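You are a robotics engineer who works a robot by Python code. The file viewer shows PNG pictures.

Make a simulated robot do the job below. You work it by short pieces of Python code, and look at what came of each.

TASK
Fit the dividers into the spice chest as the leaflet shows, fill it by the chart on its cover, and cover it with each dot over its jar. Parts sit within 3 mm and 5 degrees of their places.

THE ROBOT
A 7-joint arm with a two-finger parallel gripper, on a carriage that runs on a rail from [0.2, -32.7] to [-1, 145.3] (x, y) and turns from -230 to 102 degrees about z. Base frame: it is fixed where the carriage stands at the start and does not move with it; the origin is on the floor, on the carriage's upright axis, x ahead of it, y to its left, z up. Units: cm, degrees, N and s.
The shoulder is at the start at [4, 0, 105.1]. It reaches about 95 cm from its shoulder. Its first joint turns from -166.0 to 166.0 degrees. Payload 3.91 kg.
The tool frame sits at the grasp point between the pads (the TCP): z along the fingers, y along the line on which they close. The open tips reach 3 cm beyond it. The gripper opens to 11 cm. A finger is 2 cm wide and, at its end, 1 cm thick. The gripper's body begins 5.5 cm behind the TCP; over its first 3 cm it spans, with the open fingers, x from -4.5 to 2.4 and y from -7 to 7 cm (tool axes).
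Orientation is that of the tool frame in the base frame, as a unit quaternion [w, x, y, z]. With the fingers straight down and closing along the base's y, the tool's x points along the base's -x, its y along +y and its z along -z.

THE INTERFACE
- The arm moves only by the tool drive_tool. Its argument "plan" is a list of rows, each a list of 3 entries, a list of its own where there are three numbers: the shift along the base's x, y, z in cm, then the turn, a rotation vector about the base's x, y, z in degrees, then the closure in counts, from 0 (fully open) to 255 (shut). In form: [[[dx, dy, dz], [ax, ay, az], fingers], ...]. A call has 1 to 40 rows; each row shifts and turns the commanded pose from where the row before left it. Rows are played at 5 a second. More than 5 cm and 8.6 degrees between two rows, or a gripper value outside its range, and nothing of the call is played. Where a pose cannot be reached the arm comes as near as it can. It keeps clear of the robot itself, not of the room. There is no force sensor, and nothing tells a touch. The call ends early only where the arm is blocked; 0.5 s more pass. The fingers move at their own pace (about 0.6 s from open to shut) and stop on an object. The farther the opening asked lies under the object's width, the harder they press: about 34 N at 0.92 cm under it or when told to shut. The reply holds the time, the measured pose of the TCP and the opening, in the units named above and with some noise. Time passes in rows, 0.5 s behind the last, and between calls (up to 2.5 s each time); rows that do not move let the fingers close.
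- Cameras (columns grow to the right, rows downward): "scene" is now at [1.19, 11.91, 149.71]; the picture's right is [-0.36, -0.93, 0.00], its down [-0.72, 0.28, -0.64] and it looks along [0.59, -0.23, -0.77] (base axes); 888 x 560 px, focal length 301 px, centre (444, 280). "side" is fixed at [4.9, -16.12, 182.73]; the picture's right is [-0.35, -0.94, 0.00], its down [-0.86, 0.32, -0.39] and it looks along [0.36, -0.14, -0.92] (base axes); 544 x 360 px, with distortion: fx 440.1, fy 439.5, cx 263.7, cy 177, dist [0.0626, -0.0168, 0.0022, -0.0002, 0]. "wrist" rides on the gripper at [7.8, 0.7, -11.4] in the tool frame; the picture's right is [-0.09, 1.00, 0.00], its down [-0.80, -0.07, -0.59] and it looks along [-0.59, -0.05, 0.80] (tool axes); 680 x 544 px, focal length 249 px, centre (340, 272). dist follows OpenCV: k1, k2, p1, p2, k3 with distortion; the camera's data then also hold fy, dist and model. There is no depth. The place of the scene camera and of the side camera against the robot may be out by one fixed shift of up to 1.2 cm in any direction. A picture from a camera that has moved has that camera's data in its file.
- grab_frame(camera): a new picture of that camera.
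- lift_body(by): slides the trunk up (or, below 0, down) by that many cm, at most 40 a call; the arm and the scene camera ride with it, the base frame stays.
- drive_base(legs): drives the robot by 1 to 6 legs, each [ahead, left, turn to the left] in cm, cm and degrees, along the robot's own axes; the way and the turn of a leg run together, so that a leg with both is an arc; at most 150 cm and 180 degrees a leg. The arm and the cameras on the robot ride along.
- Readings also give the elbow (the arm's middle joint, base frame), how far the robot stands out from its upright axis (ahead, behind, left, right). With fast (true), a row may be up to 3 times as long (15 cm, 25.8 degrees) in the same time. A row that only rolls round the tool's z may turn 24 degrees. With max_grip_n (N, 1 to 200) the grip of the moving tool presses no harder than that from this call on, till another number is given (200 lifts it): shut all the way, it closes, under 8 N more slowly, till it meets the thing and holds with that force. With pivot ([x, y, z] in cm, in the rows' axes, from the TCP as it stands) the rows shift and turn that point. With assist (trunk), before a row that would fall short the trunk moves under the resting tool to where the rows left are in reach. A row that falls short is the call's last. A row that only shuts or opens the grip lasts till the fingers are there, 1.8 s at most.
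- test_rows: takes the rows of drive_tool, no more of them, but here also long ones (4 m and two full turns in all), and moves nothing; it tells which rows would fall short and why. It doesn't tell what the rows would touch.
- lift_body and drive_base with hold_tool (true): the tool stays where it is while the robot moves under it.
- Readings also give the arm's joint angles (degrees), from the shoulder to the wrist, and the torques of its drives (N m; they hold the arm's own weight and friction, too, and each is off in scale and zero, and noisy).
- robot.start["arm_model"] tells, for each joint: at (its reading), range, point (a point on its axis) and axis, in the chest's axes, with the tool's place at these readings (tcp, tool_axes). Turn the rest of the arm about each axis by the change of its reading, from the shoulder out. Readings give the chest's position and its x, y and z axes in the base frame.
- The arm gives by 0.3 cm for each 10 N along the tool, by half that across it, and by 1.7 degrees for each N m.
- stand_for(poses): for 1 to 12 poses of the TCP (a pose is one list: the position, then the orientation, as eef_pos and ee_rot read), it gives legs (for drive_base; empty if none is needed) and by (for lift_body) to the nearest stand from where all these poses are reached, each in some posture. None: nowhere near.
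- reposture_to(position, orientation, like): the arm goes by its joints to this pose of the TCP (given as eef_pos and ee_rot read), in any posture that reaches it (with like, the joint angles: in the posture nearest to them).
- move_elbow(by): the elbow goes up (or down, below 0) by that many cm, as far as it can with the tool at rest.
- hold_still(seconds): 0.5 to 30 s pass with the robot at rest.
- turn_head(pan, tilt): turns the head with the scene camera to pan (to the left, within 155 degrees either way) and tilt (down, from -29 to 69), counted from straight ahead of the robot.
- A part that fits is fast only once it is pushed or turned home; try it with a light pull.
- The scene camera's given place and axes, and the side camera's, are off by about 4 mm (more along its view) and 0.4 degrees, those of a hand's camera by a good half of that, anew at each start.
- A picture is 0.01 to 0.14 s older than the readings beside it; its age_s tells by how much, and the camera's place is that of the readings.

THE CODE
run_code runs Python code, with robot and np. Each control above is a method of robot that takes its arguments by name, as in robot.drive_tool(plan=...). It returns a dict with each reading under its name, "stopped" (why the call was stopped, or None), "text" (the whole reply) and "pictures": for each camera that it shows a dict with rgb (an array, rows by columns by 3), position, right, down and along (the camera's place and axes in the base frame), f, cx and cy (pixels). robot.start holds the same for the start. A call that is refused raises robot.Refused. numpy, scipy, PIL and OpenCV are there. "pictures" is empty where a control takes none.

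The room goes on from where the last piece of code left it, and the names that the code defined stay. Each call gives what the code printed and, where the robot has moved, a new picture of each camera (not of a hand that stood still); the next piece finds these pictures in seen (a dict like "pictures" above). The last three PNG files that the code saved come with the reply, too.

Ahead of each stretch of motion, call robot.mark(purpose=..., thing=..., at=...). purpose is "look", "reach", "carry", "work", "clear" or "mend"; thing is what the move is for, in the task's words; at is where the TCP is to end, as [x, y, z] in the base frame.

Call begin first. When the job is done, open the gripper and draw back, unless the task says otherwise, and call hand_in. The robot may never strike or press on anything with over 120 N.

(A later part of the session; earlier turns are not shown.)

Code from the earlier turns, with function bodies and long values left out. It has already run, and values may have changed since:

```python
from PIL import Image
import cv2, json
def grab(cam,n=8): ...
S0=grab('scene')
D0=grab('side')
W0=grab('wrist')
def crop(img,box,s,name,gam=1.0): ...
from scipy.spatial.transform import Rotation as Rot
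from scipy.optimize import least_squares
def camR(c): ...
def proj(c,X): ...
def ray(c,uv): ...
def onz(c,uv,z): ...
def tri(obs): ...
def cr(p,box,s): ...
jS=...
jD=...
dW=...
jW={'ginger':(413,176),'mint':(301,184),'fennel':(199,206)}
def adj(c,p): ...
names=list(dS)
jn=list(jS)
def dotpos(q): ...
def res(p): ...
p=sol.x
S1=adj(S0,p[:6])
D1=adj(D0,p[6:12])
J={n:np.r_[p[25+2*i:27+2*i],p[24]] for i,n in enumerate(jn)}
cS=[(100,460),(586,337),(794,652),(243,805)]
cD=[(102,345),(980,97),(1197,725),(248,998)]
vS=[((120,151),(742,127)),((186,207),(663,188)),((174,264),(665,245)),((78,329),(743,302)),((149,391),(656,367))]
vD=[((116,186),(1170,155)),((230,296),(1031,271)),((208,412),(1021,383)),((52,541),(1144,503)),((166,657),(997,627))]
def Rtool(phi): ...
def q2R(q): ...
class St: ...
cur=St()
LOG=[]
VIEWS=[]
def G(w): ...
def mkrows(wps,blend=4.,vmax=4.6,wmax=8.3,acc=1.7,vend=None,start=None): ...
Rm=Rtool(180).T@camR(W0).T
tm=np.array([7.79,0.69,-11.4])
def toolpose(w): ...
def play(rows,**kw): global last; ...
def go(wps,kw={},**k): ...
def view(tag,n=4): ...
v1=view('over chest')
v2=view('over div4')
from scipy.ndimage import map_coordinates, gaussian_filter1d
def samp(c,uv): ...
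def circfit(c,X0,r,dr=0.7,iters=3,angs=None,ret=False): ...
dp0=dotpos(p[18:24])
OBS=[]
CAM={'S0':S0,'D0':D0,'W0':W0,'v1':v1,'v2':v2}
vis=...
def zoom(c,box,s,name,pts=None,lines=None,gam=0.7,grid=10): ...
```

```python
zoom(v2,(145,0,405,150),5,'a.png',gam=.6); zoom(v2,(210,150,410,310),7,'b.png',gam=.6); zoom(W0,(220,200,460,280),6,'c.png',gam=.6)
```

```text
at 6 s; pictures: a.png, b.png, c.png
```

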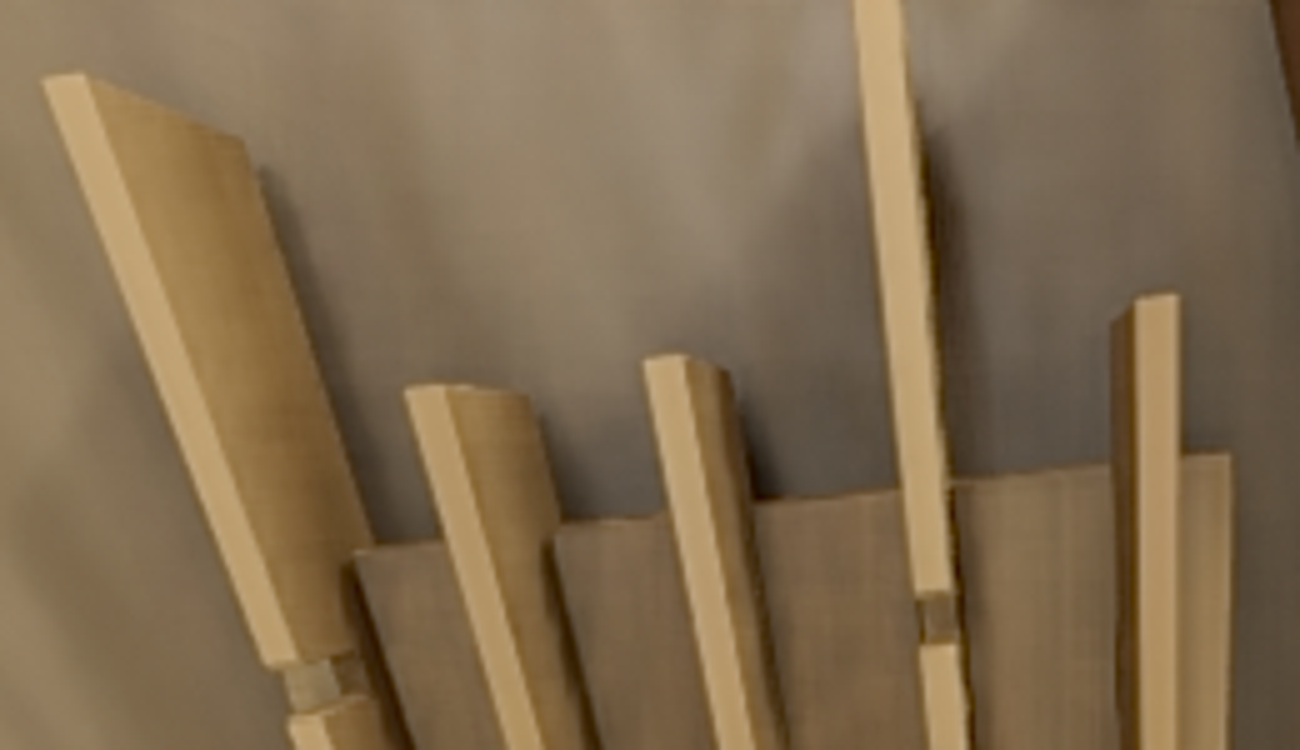

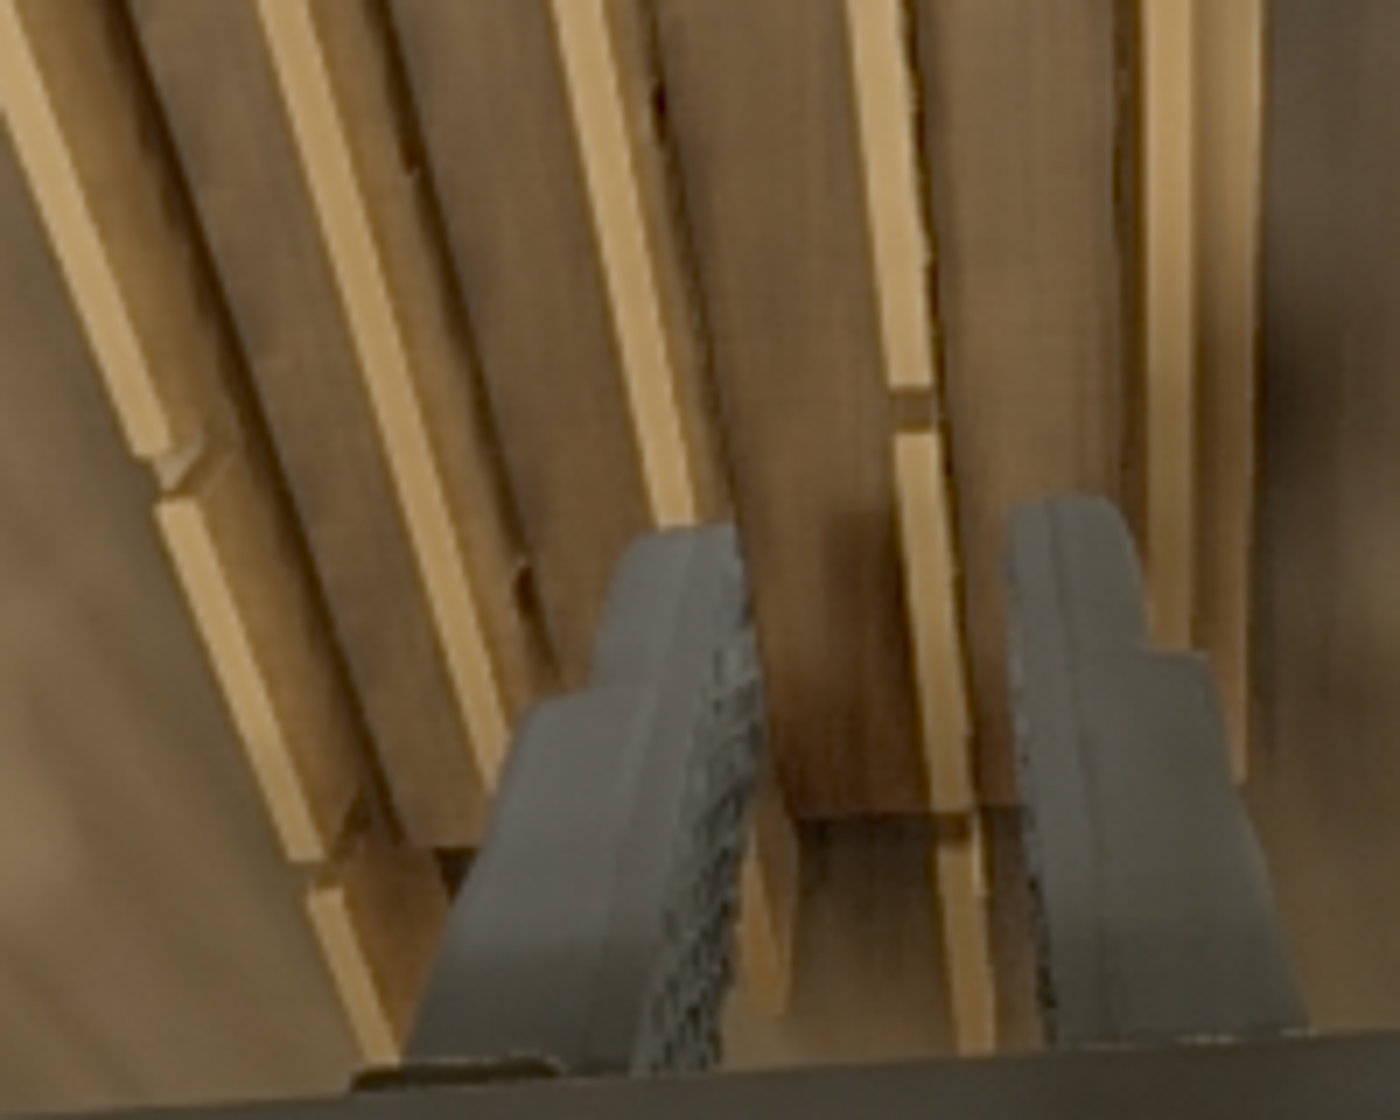

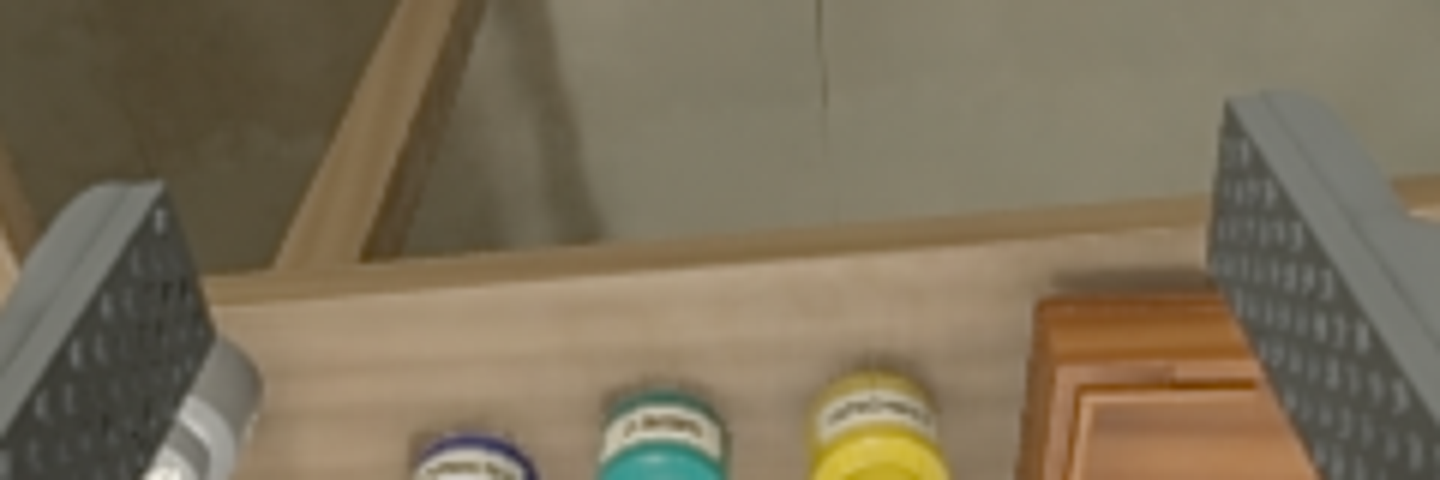

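```python
PAR={};PRI={}
def par(n,v,s=None):
    PAR[n]=np.atleast_1d(np.array(v,float)); PRI[n]=(PAR[n].copy(),np.broadcast_to(np.array(1e3 if s is None else s,float),PAR[n].shape))
par('mount',np.zeros(6),[.25]*3+[.3]*3); par('S0',np.zeros(6),[.8]*3+[.4]*3); par('D0',np.zeros(6),[.8]*3+[.4]*3)
def addview(k,c,s=(.04,.04)): CAM[k]=c; par(k,np.zeros(6),[s[0]]*3+[s[1]]*3)
for k in('W0','v1','v2'): addview(k,CAM[k])
def cam(k,P=None,c=None):
    P=P or PAR
    if c is None and k in('S0','D0'): return adj(CAM[k],P[k])
    c=c or CAM[k]; tp,tR=toolpose(c)
    if k in P: tp=tp+P[k][:3]; tR=Rot.from_rotvec(np.radians(P[k][3:])).as_matrix()@tR
    m=P['mount']; c=dict(c); c['position']=tp+tR@(tm+m[:3]); c['right'],c['down'],c['along']=(tR@Rot.from_rotvec(np.radians(m[3:])).as_matrix()@Rm).T
    c['tp']=tp;c['tR']=tR; return c
def loc(o,u,v,z):
    a=np.radians(o[2]); c,s=np.cos(a),np.sin(a); return np.array([o[0]+c*u-s*v,o[1]+s*u+c*v,z])
par('cover',[43.46,10.0,-.5]); par('coverz',79.5); par('pitch',6.06); par('dotp',[6.06,6.06])
par('chest',[41.25,-20.4,-4]); par('AB',[9.8,13]); par('ab0',[8.8,11.85]); par('lt',.35); par('gw',.5); par('zw',80); par('zl',80.4); par('zf',76.6)
par('jarz',82.2)
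for n in jn: par('j_'+n,J[n][:2])
dv0=[(70,6.05),(67.3,7.04),(64.4,7.95),(61.34,8.93),(58.54,9.93)]
for i in range(5): par(f'dv{i}',[*dv0[i],-18.5])
par('dL',[12.25,9.22]); par('dt',.4); par('sw',.5); par('dz',80.05)
par('fing',[.9,3.0],[.3,.1])
O=[]
def ob(k,f,uv,s=.3,tag=''): O.append((k,f,np.array(uv,float),s,tag))
for k,n,uv,s in OBS:
    i=names.index(n[4:]); ob(k,lambda P,i=i:loc(P['cover'],P['dotp'][0]*(1-i//4),P['dotp'][1]*(1.5-i%4),P['coverz'][0]),uv,s,n)
for n in jn:
    f=lambda P,n=n:np.r_[P['j_'+n],P['jarz']]
    ob('S0',f,cr(jS[n],(430,210),6),.4,n); ob('D0',f,cr(jD[n],(250,80),7),.4,n)
    if n in jW: ob('W0',f,cr(jW[n],(230,230),3),.5,n)
def cO(su,sv): return lambda P:loc(P['chest'],su*P['AB'][0],sv*P['AB'][1],P['zw'][0])
def cI(su,sv,o=0,z='zl'): return lambda P:loc(P['chest'],su*(P['ab0'][0]+o*P['lt'][0]),sv*(P['ab0'][1]+o*P['lt'][0]),P[z][0])
def gE(sv,iu,e,o=0,z='zl'): return lambda P:loc(P['chest'],iu*P['pitch'][0]/2+e*P['gw'][0]/2,sv*(P['ab0'][1]+o*P['lt'][0]),P[z][0])
def gS(su,iv,e,o=0,z='zl'): return lambda P:loc(P['chest'],su*(P['ab0'][0]+o*P['lt'][0]),iv*P['pitch'][0]+e*P['gw'][0]/2,P[z][0])
for (su,sv),a,b in zip([(1,1),(1,-1),(-1,-1),(-1,1)],cS,cD):
    ob('S0',cO(su,sv),cr(a,(430,210),6),.6,'co'); ob('D0',cO(su,sv),cr(b,(155,145),9),.6,'co')
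for f,q in [(cO(-1,-1),(650,62)),(cI(-1,-1,1),(680,198)),(cI(-1,-1),(692,263)),(gE(-1,-1,-1,1),(462,783)),(gE(-1,-1,-1),(488,795)),(gE(-1,-1,1,1),(440,836)),(gE(-1,-1,1),(465,850)),
            (gS(-1,-1,-1,1),(1168,597)),(gS(-1,-1,-1),(1153,624)),(gS(-1,-1,1,1),(1213,643)),(gS(-1,-1,1),(1200,668)),(cI(-1,-1,0,'zf'),(768,335)),(gE(-1,-1,-1,0,'zf'),(565,780)),(gE(-1,-1,1,0,'zf'),(550,826))]: ob('v1',f,cr(q,(200,20),9),.35,'ca')
for f,q in [(cO(1,-1),(50,322)),(cI(1,-1),(110,318)),(gE(-1,1,-1,1),(190,57)),(gE(-1,1,-1),(203,65)),(gE(-1,1,1,1),(178,83)),(gE(-1,1,1),(195,90)),(gS(1,-1,-1),(350,453)),(gS(1,-1,1),(373,465)),(gS(1,0,-1),(587,581)),(gS(1,0,1),(610,593)),(gS(1,1,-1),(803,700)),(gS(1,1,1),(820,710)),
            (gS(1,-1,-1,0,'zf'),(387,395)),(gS(1,-1,1,0,'zf'),(406,403)),(gS(1,0,-1,0,'zf'),(608,508)),(gS(1,0,1,0,'zf'),(626,518)),(cI(1,1),(998,797)),(cO(1,1),(1002,826)),(cI(1,-1,0,'zf'),(176,260))]: ob('v1',f,cr(q,(200,150),6),.35,'cb')
for f,q in [(gS(-1,0,-1,1),(332,178)),(gS(-1,0,-1),(318,197)),(gS(-1,0,1,1),(367,203)),(gS(-1,0,1),(353,222)),(gS(-1,1,-1,1),(620,414)),(gS(-1,1,-1),(608,430)),(gS(-1,1,1,1),(647,434)),(gS(-1,1,1),(635,452)),(cI(-1,1),(852,634)),(cO(-1,1),(938,604)),(gE(1,-1,-1),(634,877)),(gE(1,-1,1),(617,897)),(gE(1,-1,-1,0,'zf'),(598,812))]: ob('v1',f,cr(q,(330,100),7),.35,'cc')
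for f,q in [(cI(1,1),(142,362)),(cI(1,-1),(955,138)),(cI(-1,-1),(1135,700)),(cI(-1,1),(290,947))]: ob('D0',f,cr(q,(155,145),9),.4,'ci')
for f,q in [(cI(1,1),(130,468)),(cI(1,-1),(575,348)),(cI(-1,-1),(760,629)),(cI(-1,1),(262,777))]: ob('S0',f,cr(q,(430,210),6),.4,'ci')
isl=[0,1,1,0,1]
def dE(i,sv,su=0): return lambda P:loc(P[f'dv{i}'],su*P['dt'][0]/2,sv*P['dL'][isl[i]],P['dz'][0])
def dSl(i,iv,e,su=0): return lambda P:loc(P[f'dv{i}'],su*P['dt'][0]/2,iv*P['pitch'][0]+e*P['sw'][0]/2,P['dz'][0])
for i in range(5):
    for j,sv in((0,1),(1,-1)):
        ob('S0',dE(i,sv),cr(vS[i][j],(330,240),8),.5,'de'); ob('D0',dE(i,sv),cr(vD[i][j],(35,125),11),.5,'de')
for f,q in [(dE(0,-1,1),(43,78)),(dE(0,-1,-1),(85,73)),(dE(1,-1,1),(404,387)),(dE(1,-1,-1),(446,385)),(dE(2,-1,1),(643,358)),(dE(2,-1,-1),(686,354)),(dE(4,-1,1),(1135,297)),(dE(4,-1,-1),(1179,294)),
            (dSl(0,-1,-1,1),(265,667)),(dSl(0,-1,-1,-1),(301,661)),(dSl(0,-1,1,1),(286,718)),(dSl(0,-1,1,-1),(323,715)),(dSl(3,-1,-1,1),(915,595)),(dSl(3,-1,-1,-1),(951,590)),(dSl(3,-1,1,1),(920,646)),(dSl(3,-1,1,-1),(957,643))]: ob('v2',f,cr(q,(145,0),5),.3,'da')
for f,q in [(dSl(0,0,-1,1),(134,459)),(dSl(0,0,-1,-1),(174,454)),(dSl(0,0,1,1),(155,504)),(dSl(0,0,1,-1),(196,500)),(dSl(0,1,-1,1),(290,863)),(dSl(0,1,-1,-1),(328,861)),(dSl(0,1,1,1),(305,890)),(dSl(0,1,1,-1),(341,887)),
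            (dSl(3,0,-1,1),(888,388)),(dSl(3,0,-1,-1),(933,385)),(dSl(3,0,1,1),(894,434)),(dSl(3,0,1,-1),(939,431)),(dSl(3,1,-1,1),(934,814)),(dSl(3,1,-1,-1),(972,811)),(dSl(3,1,1,1),(937,847)),(dSl(3,1,1,-1),(975,843))]: ob('v2',f,cr(q,(210,150),7),.3,'db')
FO=[(11.0,cr((161,180),(220,200),6),cr((1226,100),(220,200),6)),(6.7,cr((483,468),(200,150),6),cr((417,833),(330,100),7)),(2.28,cr((733,525),(210,150),7),cr((1010,510),(210,150),7))]
par('fw',[0,0,0],.1)
def toolcam(P=None):
    P=P or PAR; m=P['mount']; R=(Rot.from_rotvec(np.radians(m[3:])).as_matrix()@Rm).T
    return dict(position=tm+m[:3],right=R[0],down=R[1],along=R[2],f=W0['f'],cx=340.,cy=272.)
EXTRA=[]
def fres(P):
    c=toolcam(P); r=[]
    for (w,a,b),dw in zip(FO,P['fw']):
        r+=list(((proj(c,[[P['fing'][0],-(w+dw)/2,P['fing'][1]],[P['fing'][0],(w+dw)/2,P['fing'][1]]])-[a,b])/.35).ravel())
    return r
EXTRA.append(fres)
def solve(show=(),free=None,thr=3):
    keys=list(PAR) if free is None else list(free); idx=np.cumsum([0]+[len(PAR[k]) for k in keys])
    byv={}
    for o in O: byv.setdefault(o[0],[]).append(o)
    def un(x):
        P=dict(PAR); P.update({k:x[idx[i]:idx[i+1]] for i,k in enumerate(keys)}); return P
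    def f(x):
        P=un(x); r=[]
        for k,os in byv.items():
            r.append(((proj(cam(k,P),[o[1](P) for o in os])-[o[2] for o in os])/np.array([o[3] for o in os])[:,None]).ravel())
        for e in EXTRA: r.append(np.array(e(P)))
        for k in keys: r.append((P[k]-PRI[k][0])/PRI[k][1])
        return np.concatenate(r)
    s=least_squares(f,np.concatenate([PAR[k] for k in keys]),loss='soft_l1',f_scale=2,max_nfev=25)
    PAR.update(un(s.x)); sd=np.sqrt(np.diag(np.linalg.pinv(s.jac.T@s.jac)))
    j=0
    for k,os in byv.items():
        rr=s.fun[j:j+2*len(os)].reshape(-1,2); j+=2*len(os)
        print(k,'rms',np.sqrt((rr**2).mean()).round(2),[(i,os[i][4],(rr[i]*os[i][3]).round(1).tolist()) for i in range(len(os)) if np.abs(rr[i]).max()>thr])
    for i,k in enumerate(keys):
        if show=='all' or k in show: print(k,PAR[k].round(3),'+-',sd[idx[i]:idx[i+1]].round(2))
solve('all'); print(np.round(fres(PAR),1))
```

```text
S0 rms 0.6 []
D0 rms 0.72 []
W0 rms 0.42 []
v1 rms 1.68 [(15, 'ca', [-1.0, -3.7]), (30, 'cb', [0.2, -1.2]), (36, 'cb', [-1.4, 0.7]), (49, 'cc', [-1.1, -1.9])]
v2 rms 0.89 []
mount [-0.114  0.248  0.223  0.04  -0.028 -0.147] +- [0.12 0.02 0.13 0.06 0.07 0.11]
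S0 [-0.132 -0.406 -1.7    0.445 -0.359  0.573] +- [0.19 0.19 0.22 0.12 0.16 0.13]
D0 [-0.734  0.113  0.104 -0.158  0.096  0.104] +- [0.32 0.3  0.21 0.15 0.17 0.12]
W0 [ 0.005  0.02   0.038  0.018 -0.012  0.033] +- [0.04 0.04 0.04 0.04 0.04 0.04]
v1 [ 0.007 -0.033 -0.021 -0.011 -0.008 -0.013] +- [0.03 0.04 0.03 0.04 0.04 0.03]
v2 [-0.01   0.012 -0.011 -0.014 -0.001 -0.028] +- [0.04 0.04 0.03 0.04 0.04 0.04]
cover [43.184 10.152 -0.191] +- [0.05 0.09 0.11]
coverz [79.659] +- [0.14]
pitch [5.994] +- [0.02]
dotp [6.037 6.027] +- [0.01 0.01]
chest [ 41.124 -20.058  -3.357] +- [0.1  0.08 0.12]
AB [ 9.859 12.887] +- [0.03 0.04]
ab0 [ 8.763 11.721] +- [0.02 0.03]
lt [0.329] +- [0.01]
gw [0.593] +- [0.02]
zw [80.149] +- [0.17]
zl [80.863] +- [0.16]
zf [77.312] +- [0.17]
jarz [82.041] +- [0.2]
j_tea [ 55.953 -39.297] +- [0.19 0.14]
j_saffron [ 57.922 -48.65 ] +- [0.21 0.16]
j_clove [ 55.714 -66.047] +- [0.24 0.18]
j_cardamom [ 51.978 -56.634] +- [0.22 0.16]
j_cinnamon [ 48.254 -47.484] +- [0.2  0.14]
j_pepper [ 44.122 -54.842] +- [0.2  0.15]
j_rose [ 42.126 -62.773] +- [0.22 0.16]
j_sugar [ 42.918 -38.336] +- [0.17 0.12]
j_ginger [ 35.687 -38.533] +- [0.17 0.1 ]
j_mint [ 35.776 -46.324] +- [0.18 0.1 ]
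j_fennel [ 37.172 -53.847] +- [0.19 0.12]
dv0 [ 69.595   6.394 -18.202] +- [0.07 0.13 0.13]
dv1 [ 66.794   7.37  -18.362] +- [0.09 0.13 0.4 ]
dv2 [ 63.957   8.297 -18.394] +- [0.09 0.13 0.39]
dv3 [ 61.087   9.177 -18.152] +- [0.06 0.12 0.14]
dv4 [ 58.247  10.175 -18.022] +- [0.08 0.12 0.37]
dL [12.029  9.104] +- [0.03 0.04]
dt [0.513] +- [0.01]
sw [0.604] +- [0.01]
dz [80.246] +- [0.15]
fing [0.997 2.949] +- [0.13 0.1 ]
fw [0.004 0.063 0.159] +- [0.08 0.06 0.04]
[ 1.   1.3  0.8 -0.4 -0.3 -0.4 -0.5  0.8 -0.1  0.5 -0.8 -2.3]
at 6 s; pictures: none, as the robot has not moved
```

```python
c2=cam('v2');Sc=cam('S0');Dc=cam('D0')
def onplane(c,uv,X0,n):
    d=ray(c,uv); t=((np.array(X0)-c['position'])@n)/(d@n); return c['position']+d*t[:,None]
def unloc(o,X):
    X=np.atleast_2d(X); a=np.radians(o[2]); c,s=np.cos(a),np.sin(a); d=X[:,:2]-o[:2]; return np.c_[c*d[:,0]+s*d[:,1],-s*d[:,0]+c*d[:,1],X[:,2]]
for i,qs in[(0,[(243,142),(333,660),(355,550)]),(1,[(528,395),(553,527)]),(2,[(730,372)])]:
    o=PAR[f'dv{i}']; n=loc([0,0,o[2]],1,0,0)
    print(i,unloc(o,onplane(c2,[cr(q,(145,0),5) for q in qs],loc(o,-.25,0,0),n)))
print('rack',*tri([(c2,cr((1232,454),(145,0),5)),(Sc,cr((618,414),(330,240),8))]))
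print('rack',*tri([(c2,cr((1245,780),(210,150),7)),(Sc,cr((207,447),(330,240),8))]))
print('finger step',onplane(toolcam(),[cr((1207,655),(210,150),7),cr((1147,650),(210,150),7),cr((1100,497),(210,150),7),cr((535,705),(210,150),7),cr((590,688),(210,150),7),cr((635,538),(210,150),7)],[1,0,0],np.array([1,0,0])))
def chestlines(P=None):
    P=P or PAR; L=[]
    sq=[(1,1),(1,-1),(-1,-1),(-1,1),(1,1)]
    L.append([cO(*s)(P) for s in sq]); L.append([cI(*s)(P) for s in sq]); L.append([cI(*s,1)(P) for s in sq]); L.append([cI(*s,0,'zf')(P) for s in sq])
    for e in(-1,1):
        for s in(-1,1):
            for i in(-1,1): L.append([gE(s,i,e,1)(P),gE(s,i,e)(P),gE(s,i,e,0,'zf')(P)])
            for i in(-1,0,1): L.append([gS(s,i,e,1)(P),gS(s,i,e)(P),gS(s,i,e,0,'zf')(P)])
    return L
zoom(cam('v1'),(200,20,480,300),5,'a.png',lines=chestlines())
```

```text
0 [[ -0.25  -11.978  76.624]
 [ -0.25   -6.225  79.289]
 [ -0.25   -7.436  77.316]]
1 [[-0.25  -9.071 76.732]
 [-0.25  -7.486 77.1  ]]
2 [[-0.25  -9.044 76.817]]
rack [54.853  3.327 79.068] [array([-0.1, -1.9]), array([-0.4,  0. ])]
rack [59.294 17.365 78.186] [array([-0.4,  1.5]), array([0.5, 0.3])]
finger step [[ 1.     2.574  0.114]
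 [ 1.     2.144  0.252]
 [ 1.     2.026  2.947]
 [ 1.    -2.496  0.108]
 [ 1.    -2.103  0.301]
 [ 1.    -2.084  2.858]]
at 6 s; pictures: a.png
```

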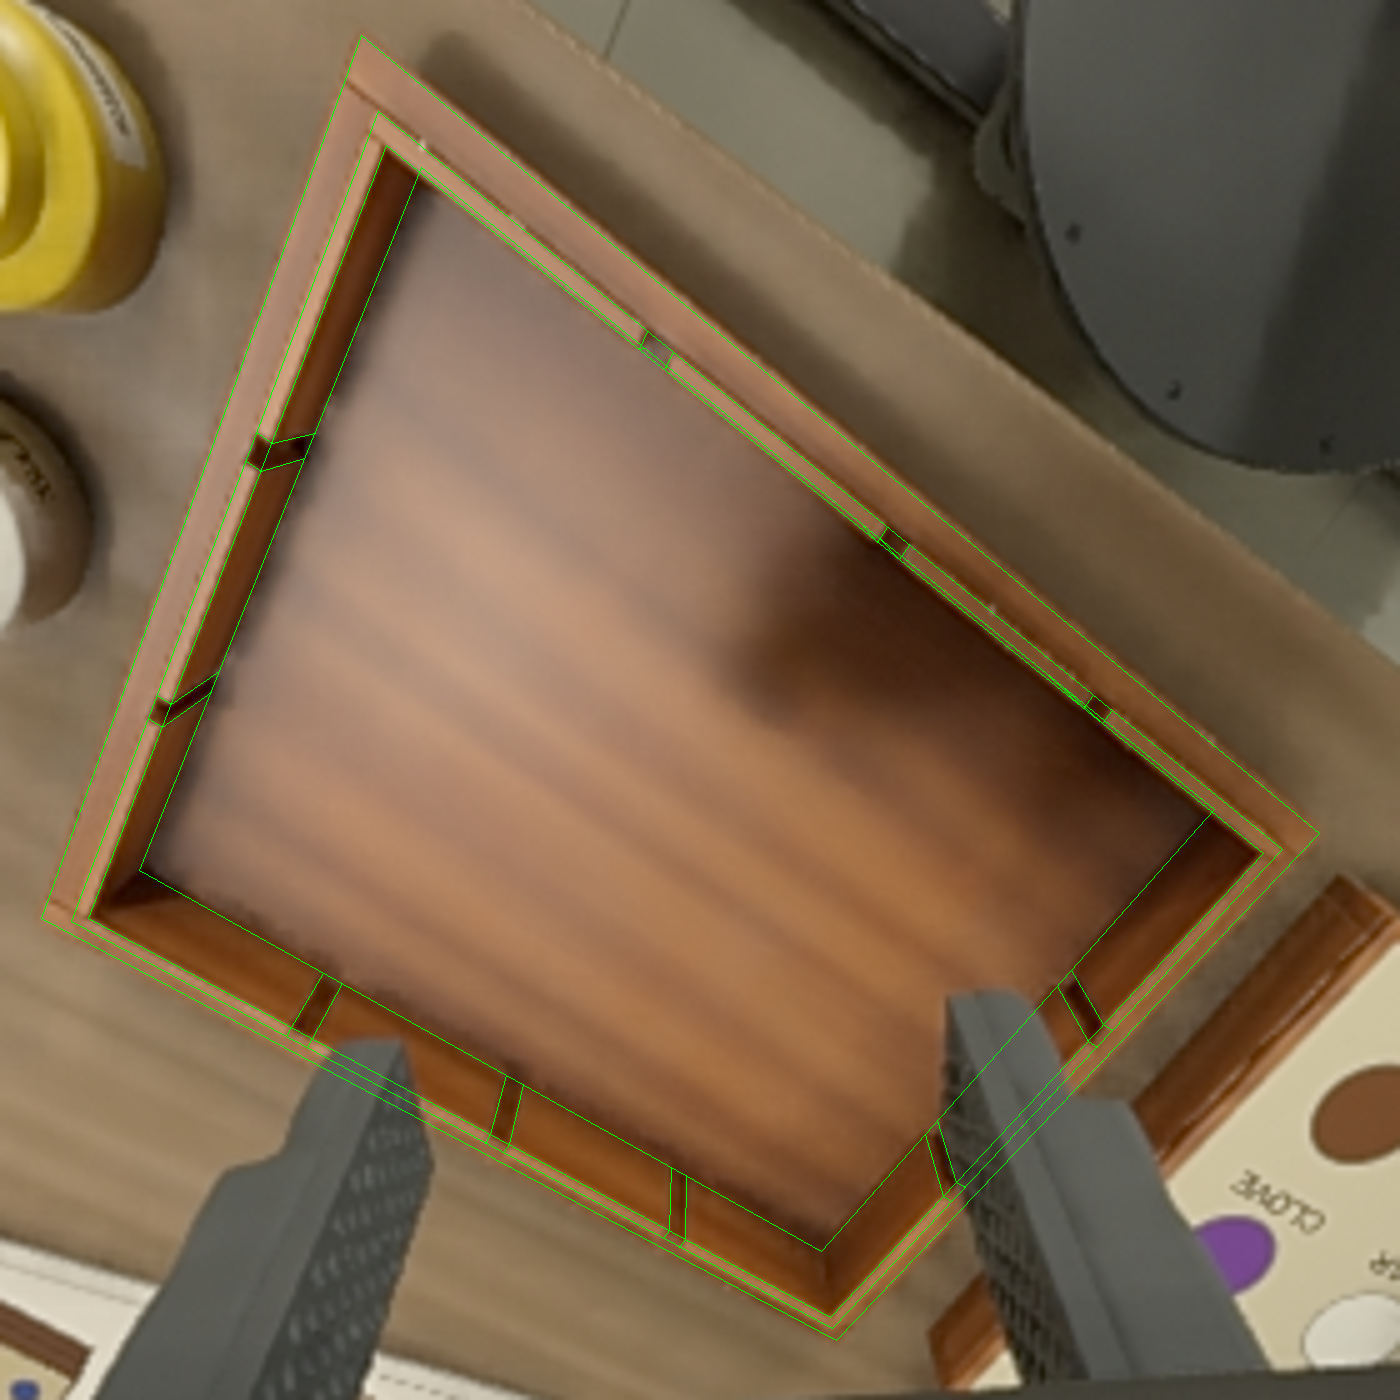

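```python
o=PAR['dv3']
go([((o[0]-.03,o[1]-.15,85.5),270+o[2]+.1,G(2.1)),((o[0]-.03,o[1]-.15,81.45),270+o[2]+.1,G(2.1),2.5)],blend=1.5)
v3=view('at div4')
def divlines(i,P=None,H=3.6):
    P=P or PAR; L=[[dE(i,1,1)(P),dE(i,1,-1)(P),dE(i,-1,-1)(P),dE(i,-1,1)(P),dE(i,1,1)(P)]]
    if not isl[i]:
        for iv in(-1,0,1):
            for e in(-1,1): L.append([dSl(i,iv,e,1)(P),dSl(i,iv,e,-1)(P)])
    return L
def dens(L,n=40): return [np.concatenate([np.linspace(l[j],l[j+1],n) for j in range(len(l)-1)]) for l in L]
zoom(cam('x',c=v3),(130,0,550,320),3,'a.png',lines=sum([divlines(i) for i in range(5)],[]))
```

```text
n=4 t=7.0 stop=None cmd=[61.06  9.03 81.45] phi=251.95 eef=[61.01, 9.14, 81.22] camtool-cmd=[ 0.08  0.   -0.06] roterr=[0.13 0.17 0.18] w=2.13
   q=[10.6, 53.9, 29.3, 89.4, -33.3, 45.8, -39.8] tau=[0.07, -22.87, 3.64, -4.73, -0.12, -0.04, 0.1]
at 7 s; pictures: scene, wrist, side, a.png
```

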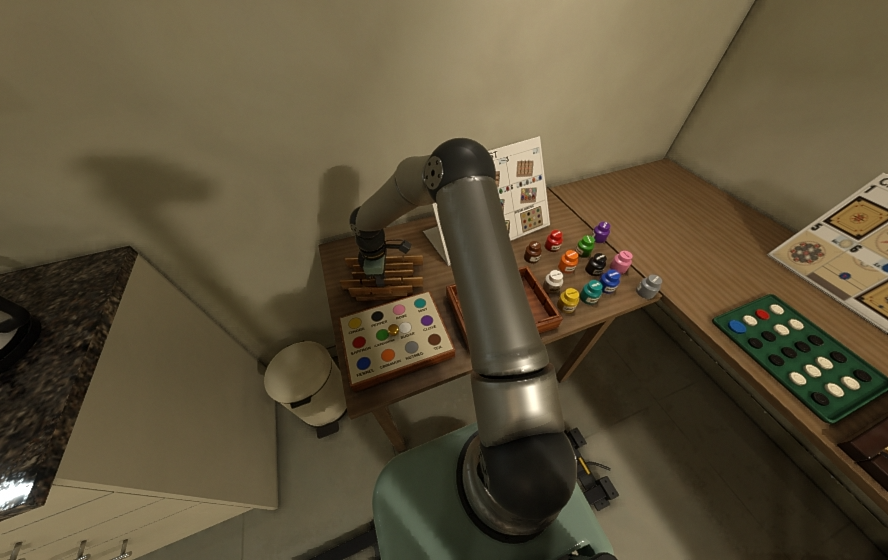

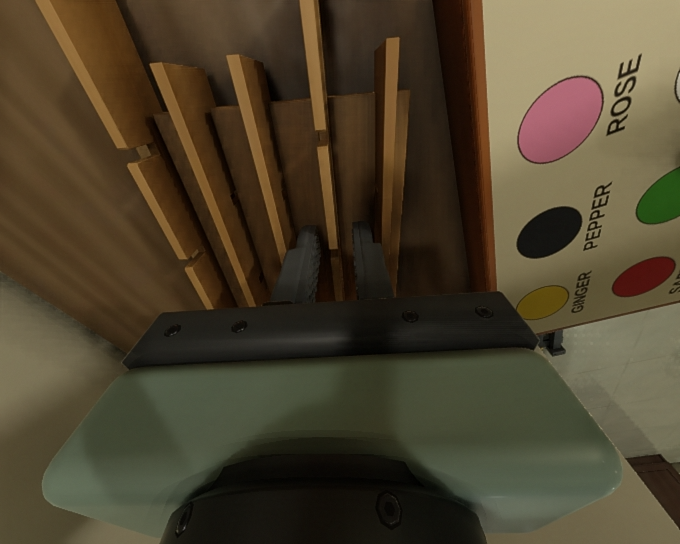

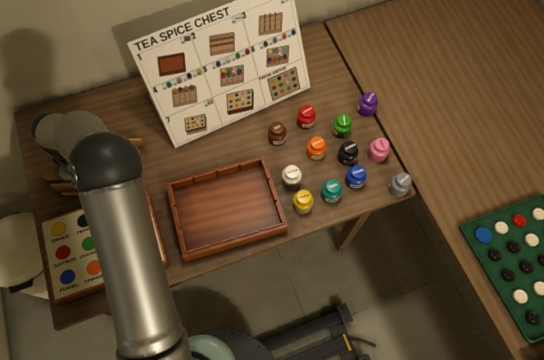

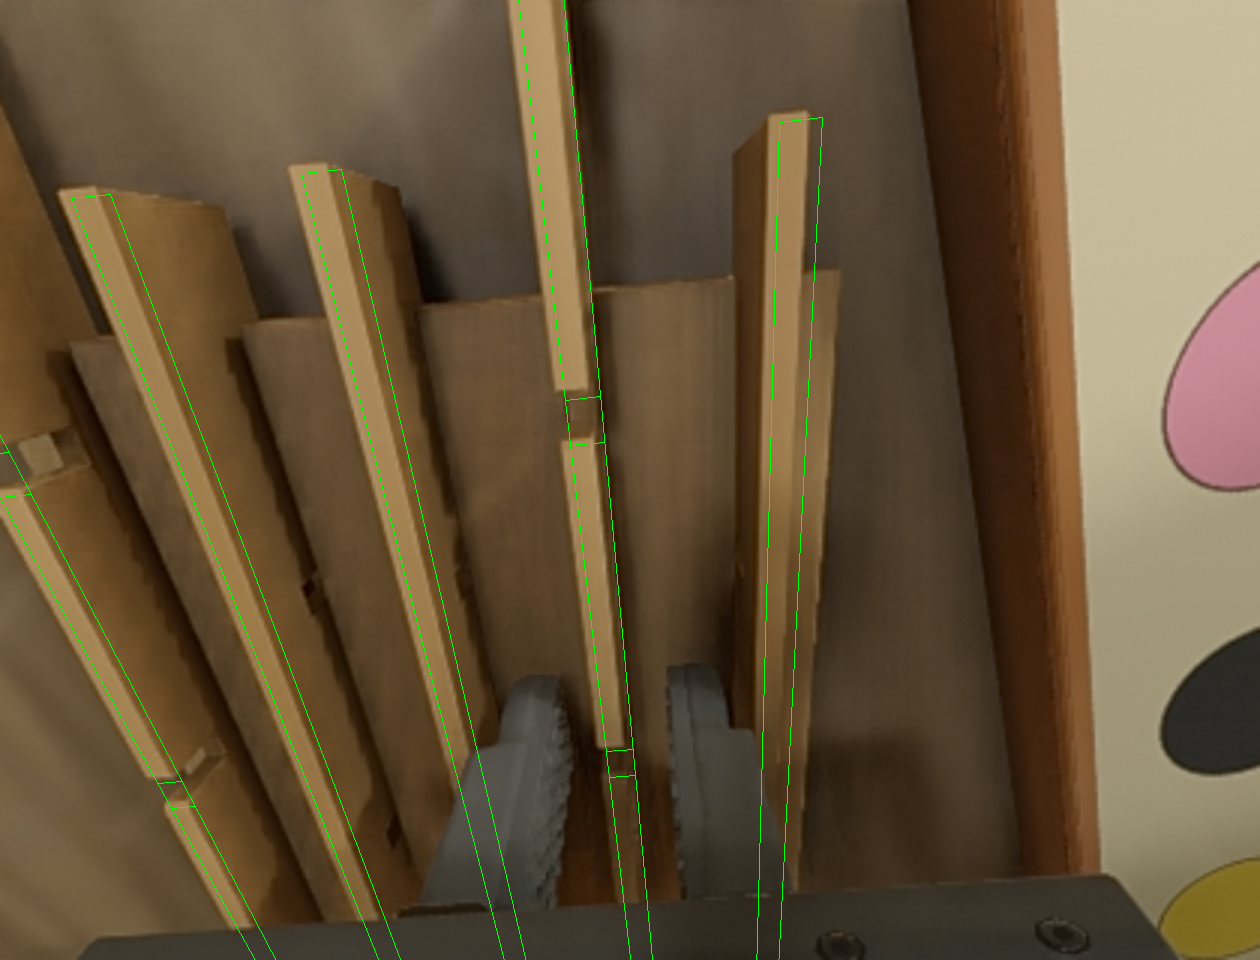

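```python
def tpe(w):
    tp,tR=toolpose(w); return (tp-cur.p).round(3),np.degrees(Rot.from_matrix(tR@Rtool(cur.phi).T).as_rotvec()).round(3)
print(tpe(v3),tpe(seen['wrist']))
w=grab('wrist',2); print(tpe(w))
def shift(a,b,box=(150,20,640,220)):
    A=cv2.cvtColor(a['f32'] if 'f32' in a else a['rgb'].astype(np.float32),cv2.COLOR_RGB2GRAY)[box[1]:box[3],box[0]:box[2]];B=cv2.cvtColor(b['f32'] if 'f32' in b else b['rgb'].astype(np.float32),cv2.COLOR_RGB2GRAY)[box[1]:box[3],box[0]:box[2]]
    M=np.eye(2,3,dtype=np.float32); cv2.findTransformECC(A,B,M,cv2.MOTION_TRANSLATION); return M[:,2]
print(shift(v3,w))
for i in range(3):
    r=robot.hold_still(seconds=0.5); w=grab('wrist',2); print(r['t'],np.array(r['eef_pos'])-cur.p,r['joint angles'],r['width'],tpe(w),shift(v3,w))
```

```text
(array([ 0.077,  0.001, -0.062]), array([0.132, 0.172, 0.181])) (array([ 0.077,  0.001, -0.062]), array([0.132, 0.172, 0.181]))
(array([ 0.077,  0.001, -0.062]), array([0.132, 0.172, 0.181]))
[-0.001  0.001]
7.5 [-0.017  0.103 -0.09 ] [10.6, 53.9, 29.3, 89.5, -33.3, 45.7, -39.7] 2.13 (array([ 0.093, -0.009, -0.008]), array([0.134, 0.097, 0.167])) [ 0.088 -0.65 ]
8.0 [-0.017  0.103 -0.08 ] [10.6, 53.9, 29.3, 89.5, -33.3, 45.7, -39.7] 2.13 (array([0.035, 0.098, 0.017]), array([0.172, 0.09 , 0.161])) [ 0.064 -0.766]
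8.5 [-0.017  0.103 -0.08 ] [10.6, 53.9, 29.3, 89.5, -33.3, 45.7, -39.7] 2.13 (array([0.035, 0.098, 0.017]), array([0.17 , 0.091, 0.161])) [ 0.115 -0.727]
at 9 s; pictures: scene, wrist, side
```

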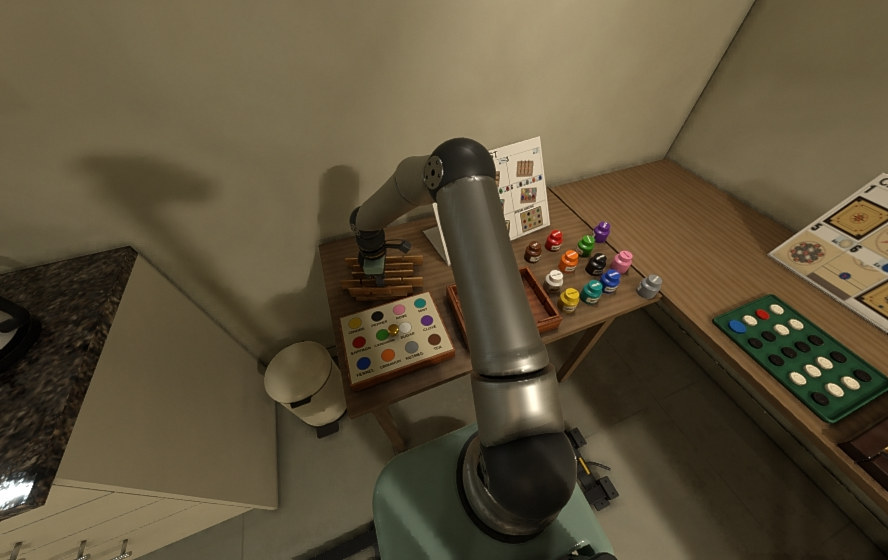

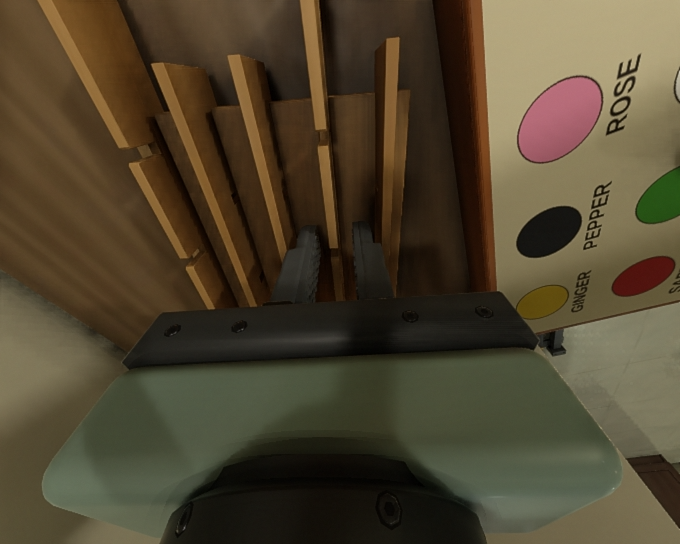

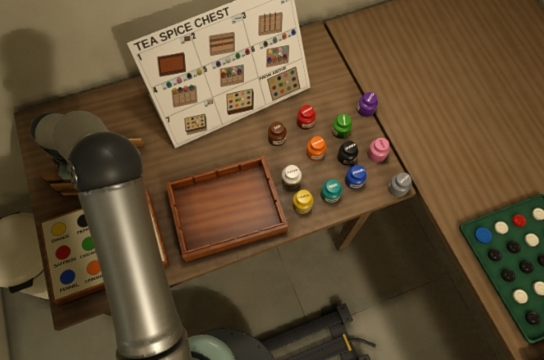

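```python
v3=view('at div4 settled',6); addview('v3',v3,(.08,.12))
for k in('W0','v1','v2'): PRI[k]=(np.zeros(6),np.array([.08]*3+[.12]*3))
def edgepts(c,A,B,n=12,rng=3.,pol=0,minm=2.0,half=1.5):
    """find edge points near the projected segment A-B; pol=+1: brighter on the side of the normal (right of a->b in picture with y down)"""
    X=np.linspace(A,B,n); uv=proj(c,X); out=[]
    t=uv[-1]-uv[0]; t/=np.linalg.norm(t); nr=np.array([-t[1],t[0]]); s=np.arange(-rng-1,rng+1.01,.1)
    H,Wd=c['rgb'].shape[:2]
    for u in uv:
        if not(3<u[0]<Wd-3 and 3<u[1]<H-3): continue
        pr=np.mean([samp(c,u+s[:,None]*nr+t*k) for k in np.linspace(-half,half,5)],0)
        g=gaussian_filter1d(pr,5,axis=0,order=1,mode='nearest')*10
        m=np.linalg.norm(g,axis=1)/1.73 if pol==0 else g.mean(1)*pol
        i=10+np.argmax(m[10:-10])
        if 10<i<len(s)-11 and m[i]>minm:
            d=0.5*(m[i-1]-m[i+1])/(m[i-1]-2*m[i]+m[i+1]); out.append(u+(s[i]+.1*d)*nr)
    return np.array(out).reshape(-1,2)
LO=[] # line observations: (view, fA, fB, pts, sigma, tag)
def lres1(c,A,B,pts):
    a,b=proj(c,[A,B]); t=(b-a)/np.linalg.norm(b-a); return (pts-a)@np.array([-t[1],t[0]])
def lres(P):
    r=[];cs={}
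    for k,fa,fb,pts,s,tag in LO:
        if k not in cs: cs[k]=cam(k,P)
        r.append(lres1(cs[k],fa(P),fb(P),pts)/s)
    return np.concatenate(r) if r else []
EXTRA.append(lres)
def addline(k,fa,fb,inside=None,n=8,rng=2.,s=.4,tag='',c=None,**kw):
    c=c or cam(k); A,B=fa(PAR),fb(PAR); pol=0
    if inside is not None:
        a,b,m=proj(c,[A,B,inside]); t=b-a; pol=np.sign((m-a)@np.array([-t[1],t[0]]))
    pts=edgepts(c,A,B,n,rng,pol,**kw)
    if len(pts): LO.append((k,fa,fb,pts,s,tag))
    return pts
for f,q in [(dE(1,-1,1),(60,191)),(dE(1,-1,-1),(98,187)),(dE(2,-1,1),(290,166)),(dE(2,-1,-1),(328,163)),(dE(4,-1,1),(769,115)),(dE(4,-1,-1),(809,111)),(dSl(3,-1,-1,1),(555,391)),(dSl(3,-1,-1,-1),(588,389)),(dSl(3,-1,1,1),(561,440)),(dSl(3,-1,1,-1),(593,438)),(dSl(3,0,-1,1),(598,748)),(dSl(3,0,-1,-1),(623,746)),(dSl(0,0,-1,1),(149,779)),(dSl(0,0,1,1),(165,803))]: ob('v3',f,cr(q,(130,0),3),.4,'d3')
for n in('rose','pepper'):
    i=names.index(n); f=lambda P,i=i:loc(P['cover'],P['dotp'][0]*(1-i//4),P['dotp'][1]*(1.5-i%4),P['coverz'][0])
    X,r,e,m=circfit(cam('v3'),f(PAR),1.72,dr=.5); print(X-f(PAR),r,e,m); ob('v3',f,proj(cam('v3'),X)[0],.15,n)
O[:]=[o for o in O if not(o[0]=='v1' and np.abs(proj(cam('v1'),o[1](PAR))[0]-o[2]).max()>1.8)]
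solve(free=['v3'])
def dP(i,su,v): return lambda P:loc(P[f'dv{i}'],su*P['dt'][0]/2,v,P['dz'][0])
rg={'v2':{0:[(-11.7,-6.6),(-5.4,-.6),(.6,5.4)],1:[(-8.8,3)],2:[(-8.8,0)],3:[(-11.5,-6.6),(-5.4,-.6),(.6,5.4)],4:[(-8.8,0)]},'v3':{0:[(-5.4,-.6)],1:[(-8.8,2)],2:[(-8.8,-1.5)],3:[(-10,-6.6),(-5.4,-.6)],4:[(-8.8,-2)]}}
for k in rg:
    for i in rg[k]:
        for a,b in rg[k][i]:
            for su in(-1,1): addline(k,dP(i,su,a),dP(i,su,b),inside=dP(i,0,a)(PAR),n=6,tag=f'dv{i}')
solve('all')
c=cam('v3'); print(unloc(PAR['dv3'],c['tp']), np.degrees(np.arctan2(c['tR'][1,0],c['tR'][0,0]))%360-270-PAR['dv3'][2], c['tp']-cur.p)
zoom(c,(130,0,550,320),3,'a.png',lines=sum([divlines(i) for i in range(5)],[]))
```

```text
[ 0.068 -0.006  0.   ] 1.7154744521361909 0.00871250268936874 60
[ 0.065 -0.017  0.   ] 1.695025034883521 0.009722305498220951 60
S0 rms 0.6 []
D0 rms 0.72 []
W0 rms 0.42 []
v1 rms 1.12 [(29, 'cb', [0.2, -1.2]), (35, 'cb', [-1.4, 0.7])]
v2 rms 0.89 []
v3 rms 0.96 []
S0 rms 0.6 []
D0 rms 0.73 []
W0 rms 0.39 []
v1 rms 1.1 [(29, 'cb', [0.2, -1.3]), (35, 'cb', [-1.4, 0.6])]
v2 rms 0.96 [(30, 'db', [-0.1, 0.9]), (31, 'db', [-0.3, 1.0])]
v3 rms 1.01 []
mount [-0.129  0.253  0.23   0.062 -0.06  -0.152] +- [0.13 0.03 0.14 0.08 0.08 0.11]
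S0 [-0.112 -0.315 -1.673  0.42  -0.357  0.542] +- [0.2  0.2  0.23 0.12 0.16 0.13]
D0 [-0.698  0.136  0.16  -0.152  0.111  0.082] +- [0.32 0.31 0.23 0.15 0.17 0.13]
W0 [0.024 0.027 0.063 0.02  0.015 0.051] +- [0.07 0.07 0.07 0.08 0.09 0.08]
v1 [-0.014 -0.055 -0.043  0.047 -0.062 -0.04 ] +- [0.06 0.06 0.06 0.08 0.1  0.07]
v2 [ 0.027  0.004 -0.011 -0.007  0.003 -0.087] +- [0.06 0.05 0.05 0.08 0.08 0.07]
cover [43.227 10.19  -0.213] +- [0.07 0.11 0.12]
coverz [79.641] +- [0.15]
pitch [6.] +- [0.02]
dotp [6.036 6.031] +- [0.01 0.01]
chest [ 41.162 -20.048  -3.375] +- [0.11 0.1  0.13]
AB [ 9.866 12.89 ] +- [0.03 0.04]
ab0 [ 8.78  11.733] +- [0.03 0.03]
lt [0.322] +- [0.01]
gw [0.595] +- [0.02]
zw [80.117] +- [0.17]
zl [80.813] +- [0.16]
zf [77.221] +- [0.18]
jarz [82.078] +- [0.2]
j_tea [ 55.955 -39.278] +- [0.2  0.15]
j_saffron [ 57.92  -48.634] +- [0.22 0.17]
j_clove [ 55.705 -66.034] +- [0.25 0.2 ]
j_cardamom [ 51.973 -56.618] +- [0.23 0.17]
j_cinnamon [ 48.253 -47.464] +- [0.2  0.15]
j_pepper [ 44.118 -54.822] +- [0.21 0.16]
j_rose [ 42.119 -62.755] +- [0.22 0.17]
j_sugar [ 42.921 -38.313] +- [0.18 0.14]
j_ginger [ 35.696 -38.514] +- [0.17 0.11]
j_mint [ 35.783 -46.306] +- [0.19 0.12]
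j_fennel [ 37.178 -53.828] +- [0.2  0.14]
dv0 [ 69.648   6.407 -18.261] +- [0.09 0.15 0.14]
dv1 [ 66.832   7.388 -18.277] +- [0.09 0.15 0.15]
dv2 [ 64.      8.322 -18.313] +- [0.08 0.14 0.15]
dv3 [ 61.138   9.196 -18.262] +- [0.08 0.14 0.13]
dv4 [ 58.33   10.192 -18.266] +- [0.08 0.13 0.15]
dL [12.031  9.111] +- [0.04 0.04]
dt [0.498] +- [0.]
sw [0.613] +- [0.01]
dz [80.248] +- [0.15]
fing [0.975 2.949] +- [0.14 0.1 ]
fw [0.002 0.062 0.159] +- [0.08 0.06 0.04]
v3 [-0.029  0.023  0.004 -0.056 -0.023  0.002] +- [0.06 0.05 0.05 0.09 0.08 0.07]
[[-0.056 -0.07  81.47 ]] 0.37287639486700286 [0.006 0.121 0.02 ]
at 9 s; pictures: a.png
```

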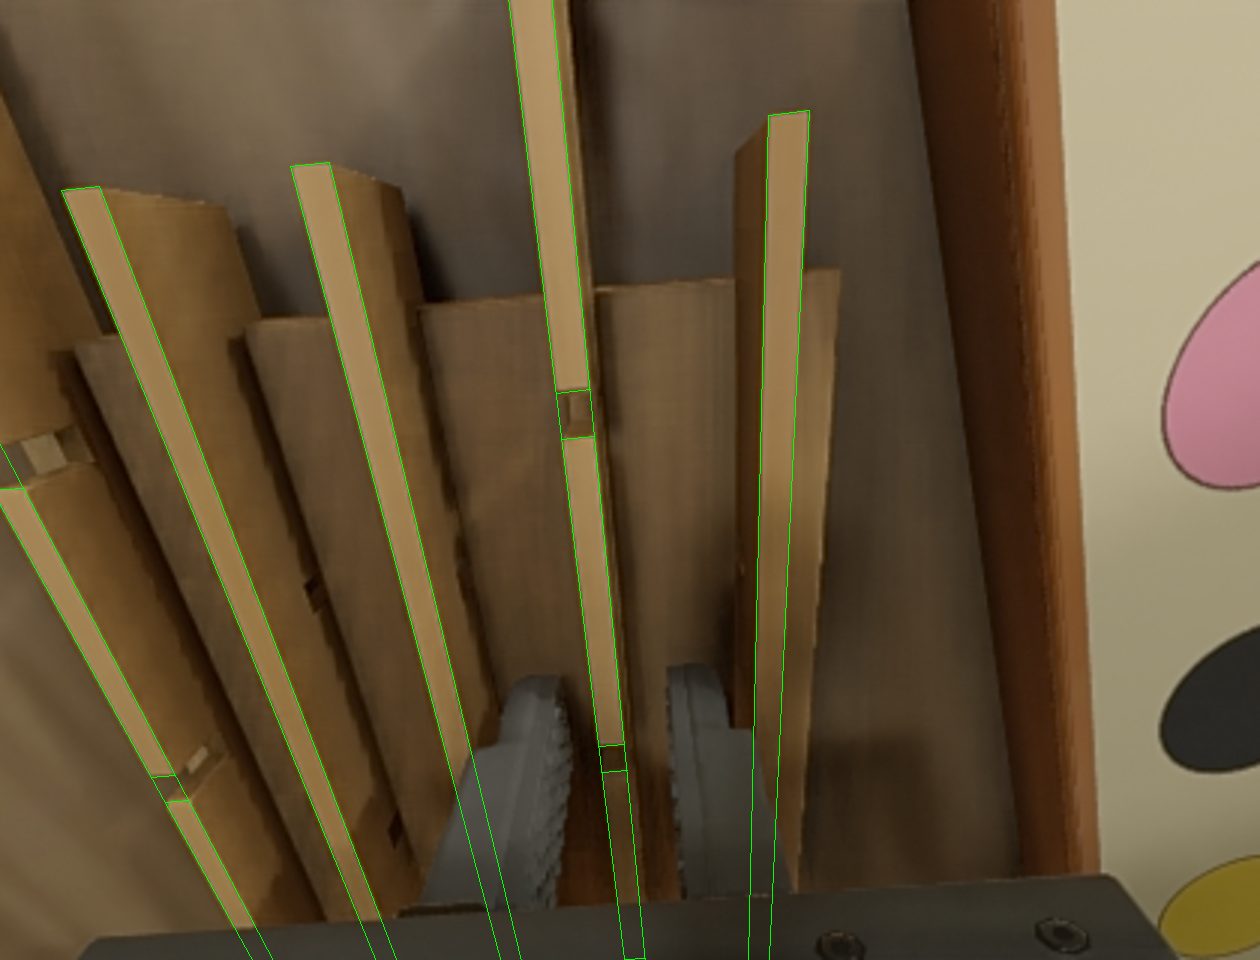

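```python
Z=lambda g,n=1:[[[0.,0.,0.],[0.,0.,0.],int(round(g))] for _ in range(n)]
play([[[.07,.05,0.],[0,0,-.3],int(G(1.4))]]+Z(255))
vg=view('gripped dv3')
ch=PAR['chest']; T=loc(ch,3.0,0,93)
robot.mark(purpose='carry',thing='long divider',at=[T[0],T[1],82.0])
p0=cur.p.copy()
rows=mkrows([(p0+[0,0,3],cur.phi,255,2.2),(p0+[0,0,9.5],cur.phi,255),(T+[0,-.12,0],270+ch[2],255)],blend=[.5,4.5])
play(rows+Z(255))
v4=view('over chest with dv3',6)
zoom(cam('x',c=v4),(130,0,550,320),3,'a.png',lines=chestlines())
```

```text
n=2 t=9.2 stop=None cmd=[61.13  9.08 81.45] phi=251.65 eef=[61.11, 9.19, 81.45] camtool-cmd=[0.12 0.22 0.13] roterr=[ 0.16  0.07 -0.1 ] w=0.38
   q=[10.5, 53.8, 29.2, 89.4, -33.1, 45.8, -39.3] tau=[0.48, -21.81, 3.82, -4.72, -0.04, -0.01, -0.03]
n=13 t=12.1 stop=None cmd=[ 44.16 -20.34  93.  ] phi=266.63 eef=[44.14, -20.01, 93.05] camtool-cmd=[0.01 0.4  0.17] roterr=[-0.31  0.01 -0.26] w=0.38
   q=[60.2, 29.2, 41.4, 116.1, -27.7, 44.6, -88.6] tau=[-0.09, -14.89, 2.57, -5.64, -0.14, 0.09, 0.07]
at 12 s; pictures: scene, wrist, side, a.png
```

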